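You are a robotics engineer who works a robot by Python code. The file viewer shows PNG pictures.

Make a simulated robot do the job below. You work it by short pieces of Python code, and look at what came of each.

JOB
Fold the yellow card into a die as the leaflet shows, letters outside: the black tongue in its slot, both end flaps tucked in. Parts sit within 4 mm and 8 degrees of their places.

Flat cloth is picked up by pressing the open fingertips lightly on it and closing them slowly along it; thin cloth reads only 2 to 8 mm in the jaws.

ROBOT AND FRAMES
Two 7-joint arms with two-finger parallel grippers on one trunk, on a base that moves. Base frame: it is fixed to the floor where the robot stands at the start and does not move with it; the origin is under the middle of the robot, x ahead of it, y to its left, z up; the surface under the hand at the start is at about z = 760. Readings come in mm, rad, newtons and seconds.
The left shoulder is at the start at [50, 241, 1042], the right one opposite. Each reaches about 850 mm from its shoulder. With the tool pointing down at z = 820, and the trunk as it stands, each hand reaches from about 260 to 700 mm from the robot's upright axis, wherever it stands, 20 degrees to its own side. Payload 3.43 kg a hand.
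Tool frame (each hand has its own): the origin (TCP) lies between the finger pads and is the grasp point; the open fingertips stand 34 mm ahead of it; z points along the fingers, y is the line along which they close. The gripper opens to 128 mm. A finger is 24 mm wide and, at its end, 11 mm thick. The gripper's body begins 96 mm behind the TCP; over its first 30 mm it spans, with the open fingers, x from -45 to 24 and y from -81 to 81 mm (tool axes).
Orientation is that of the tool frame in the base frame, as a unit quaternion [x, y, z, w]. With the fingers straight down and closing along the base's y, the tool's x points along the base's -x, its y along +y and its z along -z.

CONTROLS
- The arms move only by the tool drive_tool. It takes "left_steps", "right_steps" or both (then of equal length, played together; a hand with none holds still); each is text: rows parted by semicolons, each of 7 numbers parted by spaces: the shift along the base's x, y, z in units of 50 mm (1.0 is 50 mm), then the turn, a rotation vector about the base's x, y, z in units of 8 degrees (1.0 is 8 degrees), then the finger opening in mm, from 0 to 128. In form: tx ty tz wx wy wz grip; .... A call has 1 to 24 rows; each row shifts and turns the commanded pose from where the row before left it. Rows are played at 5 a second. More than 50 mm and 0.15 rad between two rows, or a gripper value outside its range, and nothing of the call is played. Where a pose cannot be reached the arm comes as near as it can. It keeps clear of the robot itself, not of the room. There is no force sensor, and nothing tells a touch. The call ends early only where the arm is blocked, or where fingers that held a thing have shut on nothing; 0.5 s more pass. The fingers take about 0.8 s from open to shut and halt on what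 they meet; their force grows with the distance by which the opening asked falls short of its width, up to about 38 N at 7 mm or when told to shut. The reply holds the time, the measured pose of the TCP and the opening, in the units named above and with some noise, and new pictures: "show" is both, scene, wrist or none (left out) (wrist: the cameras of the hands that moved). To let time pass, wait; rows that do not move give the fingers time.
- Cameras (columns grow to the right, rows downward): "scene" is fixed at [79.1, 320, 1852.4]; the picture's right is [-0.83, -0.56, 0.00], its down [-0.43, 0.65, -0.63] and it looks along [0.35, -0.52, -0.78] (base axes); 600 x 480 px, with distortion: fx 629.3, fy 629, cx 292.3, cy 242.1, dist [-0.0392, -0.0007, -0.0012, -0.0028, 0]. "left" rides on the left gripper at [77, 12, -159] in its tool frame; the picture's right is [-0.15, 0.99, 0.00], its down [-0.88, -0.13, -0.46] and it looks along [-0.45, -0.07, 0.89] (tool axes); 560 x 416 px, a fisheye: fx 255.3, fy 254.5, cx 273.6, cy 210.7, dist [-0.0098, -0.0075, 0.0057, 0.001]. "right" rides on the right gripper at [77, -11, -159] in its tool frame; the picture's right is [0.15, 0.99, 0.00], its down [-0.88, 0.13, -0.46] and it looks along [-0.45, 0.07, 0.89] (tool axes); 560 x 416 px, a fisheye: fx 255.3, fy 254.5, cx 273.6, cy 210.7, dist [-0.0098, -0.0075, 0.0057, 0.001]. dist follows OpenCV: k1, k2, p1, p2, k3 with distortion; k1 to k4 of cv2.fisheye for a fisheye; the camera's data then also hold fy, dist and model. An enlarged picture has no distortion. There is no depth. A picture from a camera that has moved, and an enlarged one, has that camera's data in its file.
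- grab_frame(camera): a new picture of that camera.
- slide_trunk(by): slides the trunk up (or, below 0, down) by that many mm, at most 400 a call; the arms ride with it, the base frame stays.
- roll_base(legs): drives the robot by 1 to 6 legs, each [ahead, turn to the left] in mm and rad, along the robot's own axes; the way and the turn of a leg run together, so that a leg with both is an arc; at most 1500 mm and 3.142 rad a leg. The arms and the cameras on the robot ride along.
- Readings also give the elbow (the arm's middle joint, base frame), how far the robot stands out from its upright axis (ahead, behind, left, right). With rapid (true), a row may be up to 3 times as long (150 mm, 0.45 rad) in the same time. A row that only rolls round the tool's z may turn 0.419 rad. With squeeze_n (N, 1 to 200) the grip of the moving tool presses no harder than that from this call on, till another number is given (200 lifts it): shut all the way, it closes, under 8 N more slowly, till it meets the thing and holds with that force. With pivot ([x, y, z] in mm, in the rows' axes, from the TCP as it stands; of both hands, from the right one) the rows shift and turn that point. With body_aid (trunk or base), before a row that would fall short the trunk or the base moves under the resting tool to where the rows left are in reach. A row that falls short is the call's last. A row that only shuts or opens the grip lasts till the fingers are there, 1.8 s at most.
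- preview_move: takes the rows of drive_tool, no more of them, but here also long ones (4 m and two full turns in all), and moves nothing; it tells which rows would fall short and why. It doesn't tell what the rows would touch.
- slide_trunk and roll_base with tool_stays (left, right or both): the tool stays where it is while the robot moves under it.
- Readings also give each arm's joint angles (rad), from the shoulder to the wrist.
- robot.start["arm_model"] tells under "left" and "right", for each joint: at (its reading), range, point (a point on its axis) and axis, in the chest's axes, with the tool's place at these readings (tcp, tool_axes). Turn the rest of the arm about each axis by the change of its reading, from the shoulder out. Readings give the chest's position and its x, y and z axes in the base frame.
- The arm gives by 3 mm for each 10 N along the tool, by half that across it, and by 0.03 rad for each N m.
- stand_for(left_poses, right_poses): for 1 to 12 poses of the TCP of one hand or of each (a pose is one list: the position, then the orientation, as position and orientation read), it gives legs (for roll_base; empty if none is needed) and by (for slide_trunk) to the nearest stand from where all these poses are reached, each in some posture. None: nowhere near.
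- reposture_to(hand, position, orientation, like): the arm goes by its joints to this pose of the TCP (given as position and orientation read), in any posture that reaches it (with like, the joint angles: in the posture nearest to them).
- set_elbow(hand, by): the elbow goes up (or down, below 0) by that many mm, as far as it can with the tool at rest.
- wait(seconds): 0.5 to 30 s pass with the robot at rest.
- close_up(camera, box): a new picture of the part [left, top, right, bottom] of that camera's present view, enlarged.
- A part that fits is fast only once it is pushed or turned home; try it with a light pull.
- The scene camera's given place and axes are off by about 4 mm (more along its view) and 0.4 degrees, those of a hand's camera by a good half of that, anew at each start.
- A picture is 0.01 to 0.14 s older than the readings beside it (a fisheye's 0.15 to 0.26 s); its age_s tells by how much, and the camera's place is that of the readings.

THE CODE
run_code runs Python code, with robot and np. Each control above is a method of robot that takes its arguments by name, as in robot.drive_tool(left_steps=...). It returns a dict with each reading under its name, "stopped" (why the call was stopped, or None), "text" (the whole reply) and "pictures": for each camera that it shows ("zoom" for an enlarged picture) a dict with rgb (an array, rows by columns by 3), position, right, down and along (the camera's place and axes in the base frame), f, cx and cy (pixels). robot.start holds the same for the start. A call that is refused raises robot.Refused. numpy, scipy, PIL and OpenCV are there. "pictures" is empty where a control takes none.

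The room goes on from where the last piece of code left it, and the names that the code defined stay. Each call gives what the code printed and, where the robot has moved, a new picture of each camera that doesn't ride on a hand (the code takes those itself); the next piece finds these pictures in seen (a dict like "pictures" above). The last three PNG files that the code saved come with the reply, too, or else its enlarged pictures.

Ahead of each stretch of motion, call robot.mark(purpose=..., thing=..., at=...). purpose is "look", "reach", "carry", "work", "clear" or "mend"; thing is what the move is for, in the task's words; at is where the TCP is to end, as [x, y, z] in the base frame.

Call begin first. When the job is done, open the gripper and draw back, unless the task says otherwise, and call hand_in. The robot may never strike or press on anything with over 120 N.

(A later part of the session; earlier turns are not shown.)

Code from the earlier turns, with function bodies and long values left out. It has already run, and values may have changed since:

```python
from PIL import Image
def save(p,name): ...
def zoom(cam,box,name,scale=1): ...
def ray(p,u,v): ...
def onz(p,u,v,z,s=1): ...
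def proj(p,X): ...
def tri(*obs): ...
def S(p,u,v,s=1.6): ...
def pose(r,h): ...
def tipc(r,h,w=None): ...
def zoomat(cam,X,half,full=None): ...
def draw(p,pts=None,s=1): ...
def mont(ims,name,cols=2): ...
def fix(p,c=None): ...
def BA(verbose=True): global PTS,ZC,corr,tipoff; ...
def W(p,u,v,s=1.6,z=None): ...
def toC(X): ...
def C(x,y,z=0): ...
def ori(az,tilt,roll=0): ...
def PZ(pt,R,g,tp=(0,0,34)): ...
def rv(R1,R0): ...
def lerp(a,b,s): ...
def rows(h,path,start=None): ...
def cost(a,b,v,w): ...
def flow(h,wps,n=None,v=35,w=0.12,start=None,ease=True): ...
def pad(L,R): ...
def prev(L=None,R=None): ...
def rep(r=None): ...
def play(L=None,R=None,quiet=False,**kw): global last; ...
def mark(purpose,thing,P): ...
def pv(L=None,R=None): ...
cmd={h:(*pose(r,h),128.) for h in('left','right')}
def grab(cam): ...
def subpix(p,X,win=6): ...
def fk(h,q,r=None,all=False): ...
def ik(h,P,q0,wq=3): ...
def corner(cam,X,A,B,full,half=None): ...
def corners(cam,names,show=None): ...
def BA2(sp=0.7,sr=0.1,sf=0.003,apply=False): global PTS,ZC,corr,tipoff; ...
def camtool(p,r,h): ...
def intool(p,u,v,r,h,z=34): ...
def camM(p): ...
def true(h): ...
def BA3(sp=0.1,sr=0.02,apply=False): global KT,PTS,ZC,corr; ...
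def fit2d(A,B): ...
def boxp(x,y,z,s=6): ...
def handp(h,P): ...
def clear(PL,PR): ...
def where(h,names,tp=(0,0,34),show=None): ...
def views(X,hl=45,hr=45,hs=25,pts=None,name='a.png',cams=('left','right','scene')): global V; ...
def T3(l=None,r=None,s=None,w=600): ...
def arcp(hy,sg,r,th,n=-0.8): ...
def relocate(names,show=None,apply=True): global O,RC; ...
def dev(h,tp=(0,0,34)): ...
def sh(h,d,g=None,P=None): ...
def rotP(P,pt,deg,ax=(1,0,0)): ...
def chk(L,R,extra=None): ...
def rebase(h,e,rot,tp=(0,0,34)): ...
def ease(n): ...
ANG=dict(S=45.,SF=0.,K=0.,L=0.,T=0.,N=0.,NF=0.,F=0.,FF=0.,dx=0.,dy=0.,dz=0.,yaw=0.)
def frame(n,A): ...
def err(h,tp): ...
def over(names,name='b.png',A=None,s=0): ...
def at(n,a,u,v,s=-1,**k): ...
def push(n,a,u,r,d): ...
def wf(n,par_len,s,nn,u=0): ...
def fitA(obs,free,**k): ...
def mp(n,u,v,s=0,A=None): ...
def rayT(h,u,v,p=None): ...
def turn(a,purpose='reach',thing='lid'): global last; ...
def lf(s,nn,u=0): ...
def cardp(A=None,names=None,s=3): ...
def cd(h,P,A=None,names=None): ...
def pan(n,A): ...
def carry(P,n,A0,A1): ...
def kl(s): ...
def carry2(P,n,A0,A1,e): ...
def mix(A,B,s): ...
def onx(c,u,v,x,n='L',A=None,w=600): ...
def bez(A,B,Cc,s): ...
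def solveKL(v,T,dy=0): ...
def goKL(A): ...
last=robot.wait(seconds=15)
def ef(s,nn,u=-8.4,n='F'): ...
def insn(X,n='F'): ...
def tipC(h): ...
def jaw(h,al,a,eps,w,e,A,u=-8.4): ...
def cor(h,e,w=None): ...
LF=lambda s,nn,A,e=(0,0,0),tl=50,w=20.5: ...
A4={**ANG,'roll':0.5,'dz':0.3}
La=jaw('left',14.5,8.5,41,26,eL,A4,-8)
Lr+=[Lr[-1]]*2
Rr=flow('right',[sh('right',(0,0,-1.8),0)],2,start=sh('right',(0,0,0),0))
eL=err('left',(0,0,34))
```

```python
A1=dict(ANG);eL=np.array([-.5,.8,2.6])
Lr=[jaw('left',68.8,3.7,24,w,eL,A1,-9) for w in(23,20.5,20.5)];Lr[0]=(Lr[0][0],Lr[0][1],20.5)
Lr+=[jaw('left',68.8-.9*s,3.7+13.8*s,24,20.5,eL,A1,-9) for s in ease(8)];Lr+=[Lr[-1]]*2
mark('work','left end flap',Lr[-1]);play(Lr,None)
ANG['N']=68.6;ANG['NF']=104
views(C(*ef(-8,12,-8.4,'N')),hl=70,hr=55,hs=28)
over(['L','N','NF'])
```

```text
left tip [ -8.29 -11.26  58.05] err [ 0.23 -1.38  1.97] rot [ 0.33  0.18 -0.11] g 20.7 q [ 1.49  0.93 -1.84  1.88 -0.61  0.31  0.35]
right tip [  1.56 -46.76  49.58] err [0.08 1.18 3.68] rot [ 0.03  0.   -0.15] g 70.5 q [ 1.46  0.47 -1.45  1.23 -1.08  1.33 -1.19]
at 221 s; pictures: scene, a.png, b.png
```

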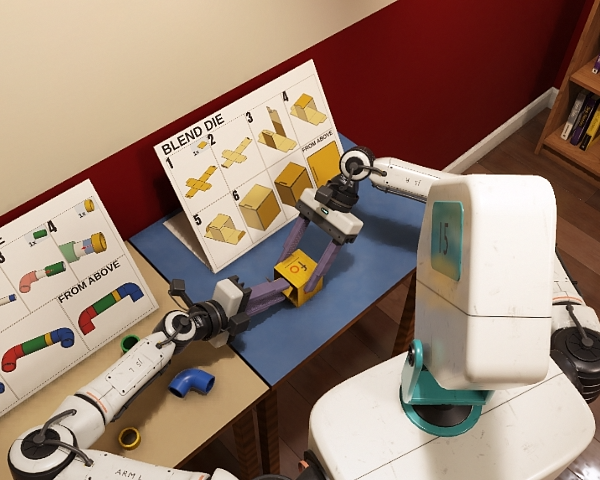

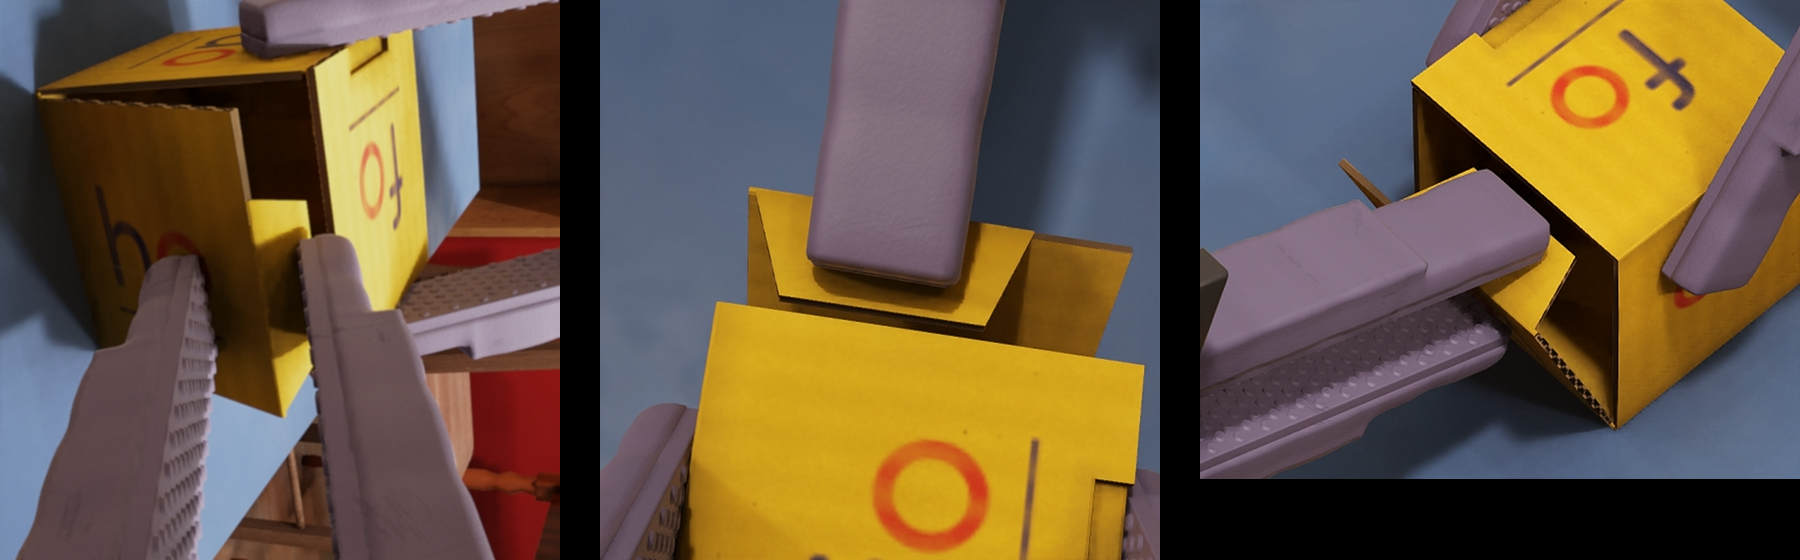

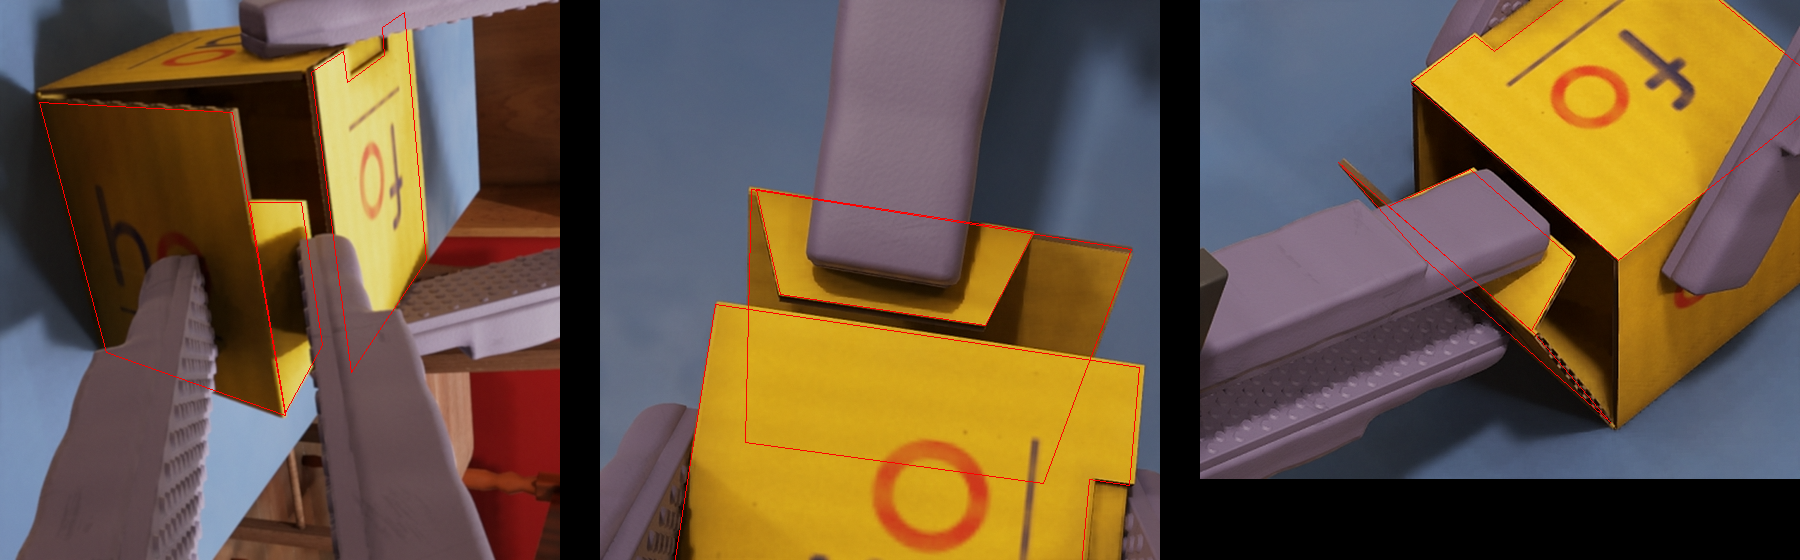

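```python
fitA([((314,66),('L',-35,70.3,-1)),((230,110),('N',33.5,67.7,-1)),((283,417),('N',-33.5,67.7,-1)),((306,201),('NF',9,19.8,-1)),((36,93),('S',-35,0,-1)),
((1133,247),('N',33.5,67.7,-1)),((749,186),('N',-33.5,67.7,-1)),((778,295),('NF',-25.8,19.8,-1)),((986,325),('NF',9,19.8,-1)),((716,301),('L',-35,-.8,-1)),((1145,366),('L',-35,70.3,-1)),
((1412,80),('L',-35,70.3,-1)),((1620,260),('L',-35,-.8,-1)),((1617,429),('K',-35,0,-1)),((1575,256),('NF',-25.8,19.8,-1)),((1475,168),('NF',9,19.8,-1)),((1339,163),('N',33.5,67.7,-1))],['N','NF','dx','dy','dz','yaw','roll','pitch'],pri={'dz':1,'roll':3,'pitch':3})
e=err('right',(0,0,34));eL=err('left',(0,0,34))
cor('left',eL,20.7)
for k in [('L',-35,35,-1),('L',-35,35,1),('N',0,0,0),('N',0,68,0),('NF',-8,19.8,-1)]: print(k,mp(*k))
```

```text
{'N': '69.0+-0.2', 'NF': '104.8+-0.8', 'dx': '0.1+-0.5', 'dy': '-58.9+-0.5', 'dz': '1.8+-0.7', 'yaw': '-89.0+-0.2', 'roll': '0.4+-0.2', 'pitch': '-0.7+-0.2'} res [0.75 0.14 0.31 0.4  0.39 0.16 0.53 0.44 0.29 0.85 0.44 0.28 0.37 0.21 0.1  0.65 0.16]
{'left': array([-2.62, -0.03, -0.42]), 'right': array([-0.05, -1.09, -1.96]), 'scene': array([0.11, 0.04, 0.05])}
right pt [  0.18 -45.92  48.96] minus cmd [-1.31  2.02  3.06]
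left pt [-9.99 -9.92 59.37] minus cmd [-1.47 -0.04  3.28]
[ -9.99 -14.13  68.82] [ -3.21  13.61 -10.  ]
[-9.99 -5.71 49.91] [-17.95  -0.91  -9.63]
('L', -35, 35, -1) [ -0.27 -24.49  74.  ]
('L', -35, 35, 1) [ -0.29 -24.48  72.4 ]
('N', 0, 0, 0) [ -0.56 -23.97   3.26]
('N', 0, 68, 0) [-0.27 -0.08 66.93]
('NF', -8, 19.8, -1) [ -7.88 -19.84  69.81]
at 221 s; pictures: none, as the robot has not moved
```

```python
P1=sh('left',(0,-7.2,0.4));P2=sh('left',(0,-8.3,8.5));P3=sh('left',(0,-22,9.5))
Lr=flow('left',[P1],3)+flow('left',[P2],3,start=P1)+flow('left',[P3],5,start=P2);Lr+=[Lr[-1]]*2
mark('work','left end flap',P3);play(Lr,None)
ANG['N']=90;ANG['NF']=89
views(C(*ef(-12,4,0,'N')),hl=70,hr=55,hs=28)
```

```text
left tip [ -7.9  -30.25  68.09] err [0.62 1.63 2.5 ] rot [ 0.63  0.28 -0.01] g 21.0 q [ 1.55  0.87 -1.88  1.87 -0.62  0.27  0.42]
right tip [  0.73 -48.82  49.28] err [-0.75 -0.87  3.38] rot [ 0.03  0.   -0.15] g 70.5 q [ 1.46  0.48 -1.45  1.23 -1.07  1.33 -1.19]
at 223 s; pictures: scene, a.png
```

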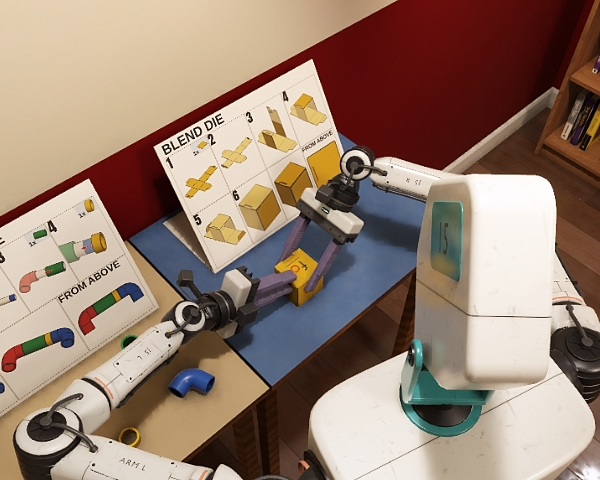

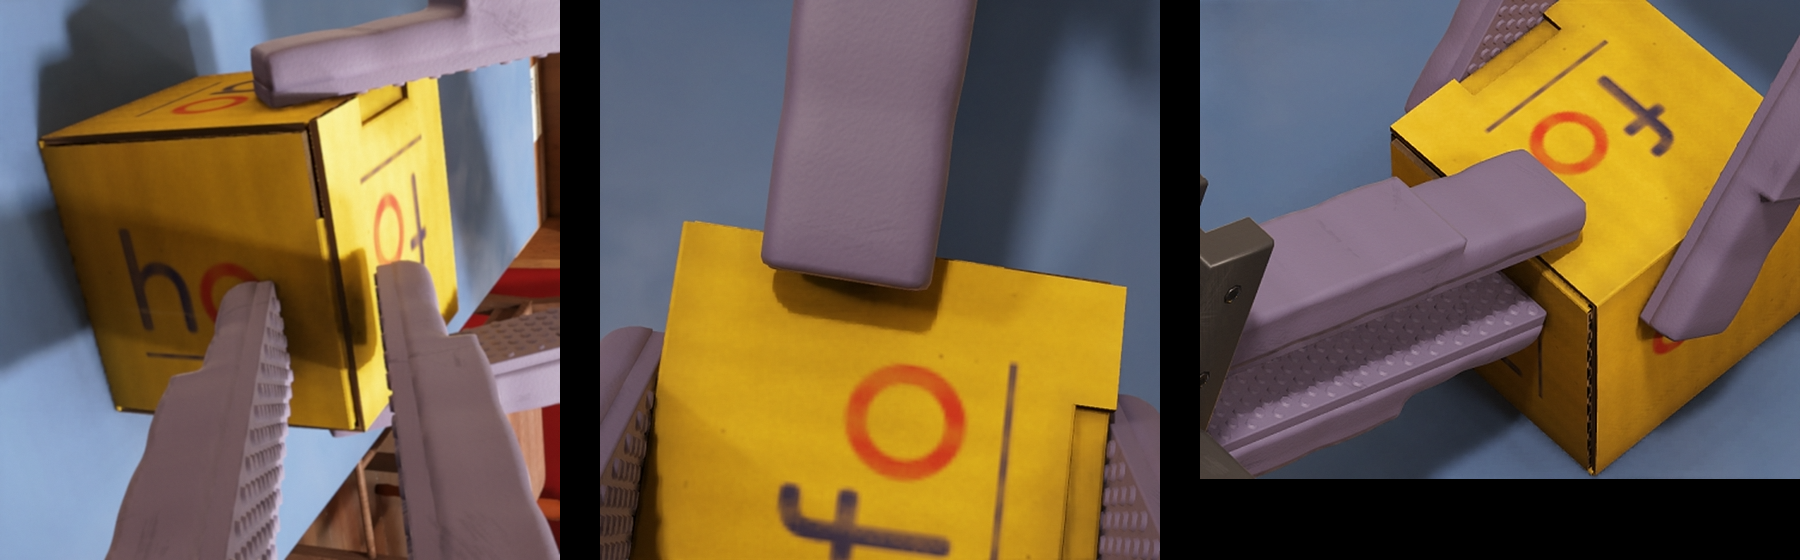

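```python
Lz=sh('left',(0,85,50));Lr=flow('left',[sh('left',(0,14,3)),Lz],9)
Ro=sh('right',(0,0,1.5),96);Rz=sh('right',(0,-105,68),96)
Rr=[cmd['right']]+[Ro]*3+flow('right',[Rz],7,start=Ro);Rr+=[Rz]*2
Lr=[(p[0],p[1],20.5 if i<3 else 60.) for i,p in enumerate(Lr)]
print(pv(Lr,Rr));chk(Lr,Rr[1:])
mark('clear','yellow die',Rz);play(Lr,Rr)
views(C(0,-60,40),hl=65,hr=65,hs=45)
```

```text
every row is in reach
{'all': 33.0, 'body': 110.0, 'zL': 45.0, 'zR': 122.0} pipes 36 leaflet 87 rows 12
left tip [ -7.99  52.84 118.65] err [ 0.52 -0.28  3.06] rot [0.33 0.14 0.04] g 59.8 q [ 1.64  1.15 -1.84  1.98 -0.61  0.48  0.42]
right tip [   0.07 -150.25  114.91] err [-1.41  2.69  1.01] rot [ 0.13  0.07 -0.06] g 96.7 q [ 1.58  0.58 -1.42  1.06 -0.99  1.58 -1.35]
at 226 s; pictures: scene, a.png
```

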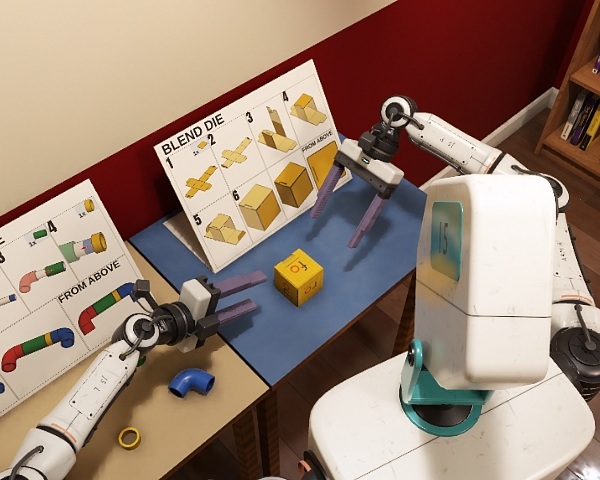

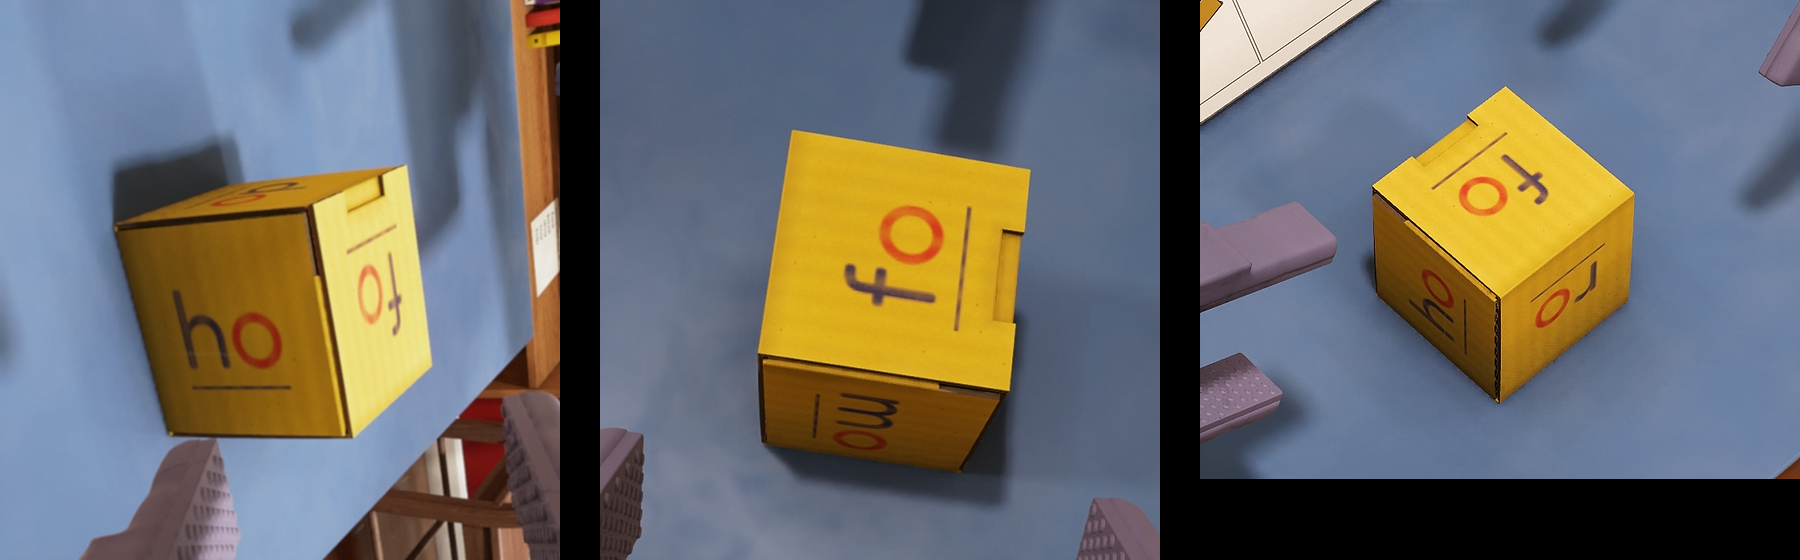

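```python
robot.wait(seconds=3)
views(C(0,-60,40),hl=42,hr=42,hs=27)
z=robot.close_up(camera='scene',box=[150,55,370,275])['pictures']['zoom']
Image.fromarray(z['rgb']).save('c.png')
```

```text
at 229 s; pictures: scene, a.png, c.png
```

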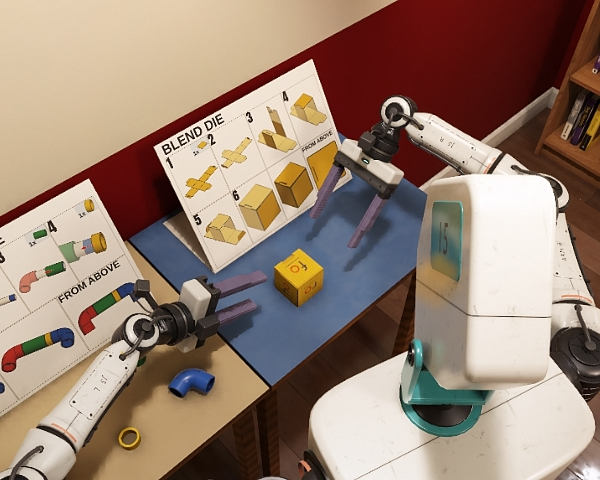

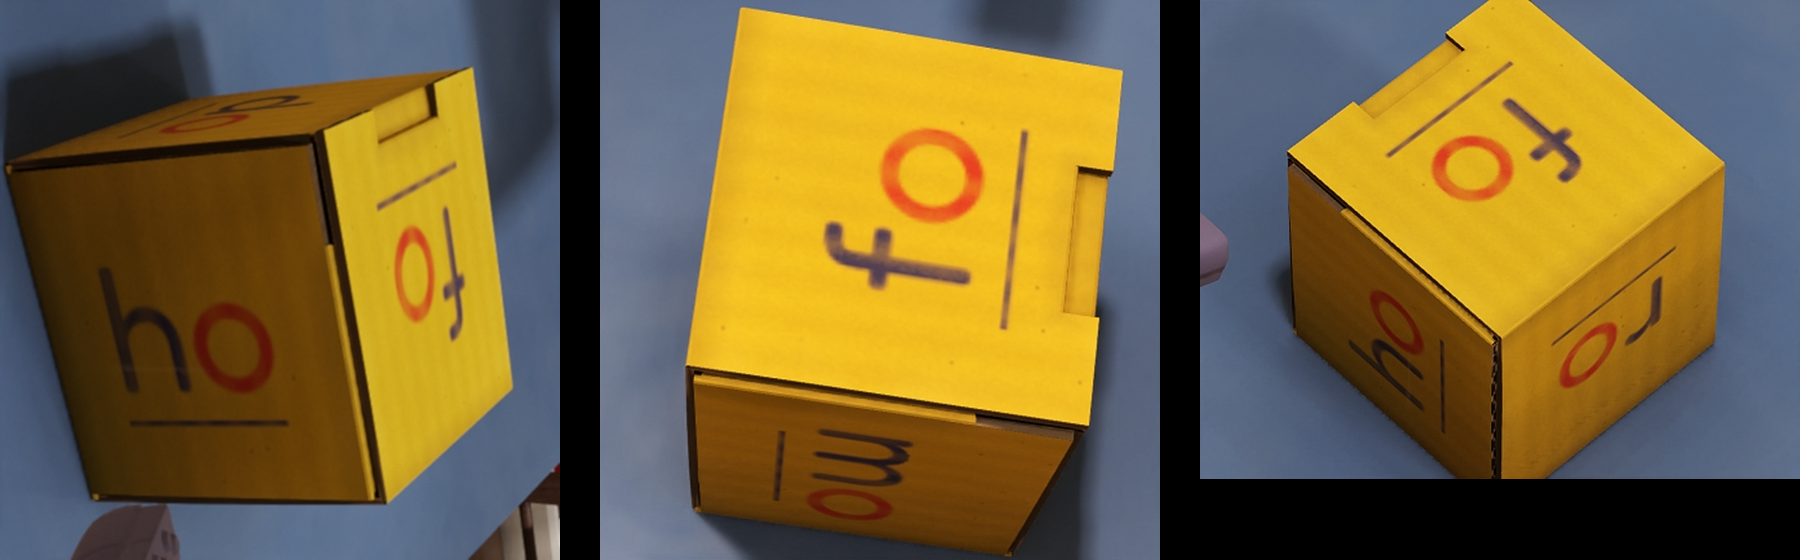

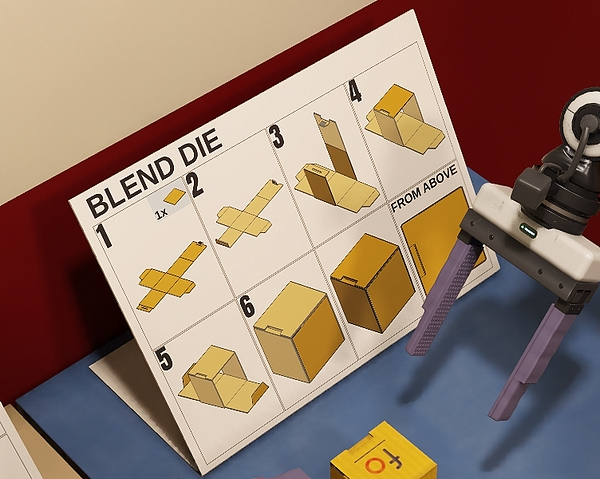

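```python
fitA([((323,130),('L',-35,70.3,-1)),((472,67),('L',35,70.3,-1)),((387,503),('L',-35,-.8,-1)),((513,386),('L',35,-.8,-1)),((306,145),('N',33.5,67.7,-1)),((368,498),('N',-33.5,67.7,-1)),((5,164),('S',-35,0,-1)),((91,500),('K',-35,0,-1)),
((741,7),('L',-35,-.8,-1)),((1123,71),('L',-35,70.3,-1)),((686,364),('L',35,-.8,-1)),((1090,425),('L',35,70.3,-1)),((694,385),('F',-33.5,67.7,-1)),((1073,439),('F',33.5,67.7,-1)),((694,512),('K',35,0,-1)),((1012,556),('S',35,0,-1)),
((1287,151),('L',-35,70.3,-1)),((1504,338),('L',-35,-.8,-1)),((1725,163),('L',35,-.8,-1)),((1714,344),('K',35,0,-1)),((1294,333),('S',-35,0,-1)),((1289,167),('N',33.5,67.7,-1)),((1491,346),('N',-33.5,67.7,-1))],['N','F','K','L','dx','dy','dz','yaw'],pri={'dz':1})
print(cd('left',cmd['left']),cd('right',cmd['right']))
```

```text
{'N': '89.4+-0.2', 'F': '89.6+-0.2', 'K': '90.2+-0.1', 'L': '89.2+-0.2', 'dx': '0.2+-0.5', 'dy': '-60.3+-0.4', 'dz': '0.8+-0.7', 'yaw': '-89.1+-0.1'} res [0.43 0.56 0.22 0.8  0.55 0.35 0.32 1.33 0.52 0.1  0.65 0.36 0.61 0.31 1.17 0.49 0.23 0.15 0.36 0.18 0.56 0.47 0.4 ]
{'left': array([-2.21,  1.57,  0.81]), 'right': array([-1.38,  0.56, -1.66]), 'scene': array([ 0.14, -0.08,  0.12])}
92.1 69.4
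at 229 s; pictures: none, as the robot has not moved
```

Request:
hand_in()

```text
Handed in.
```

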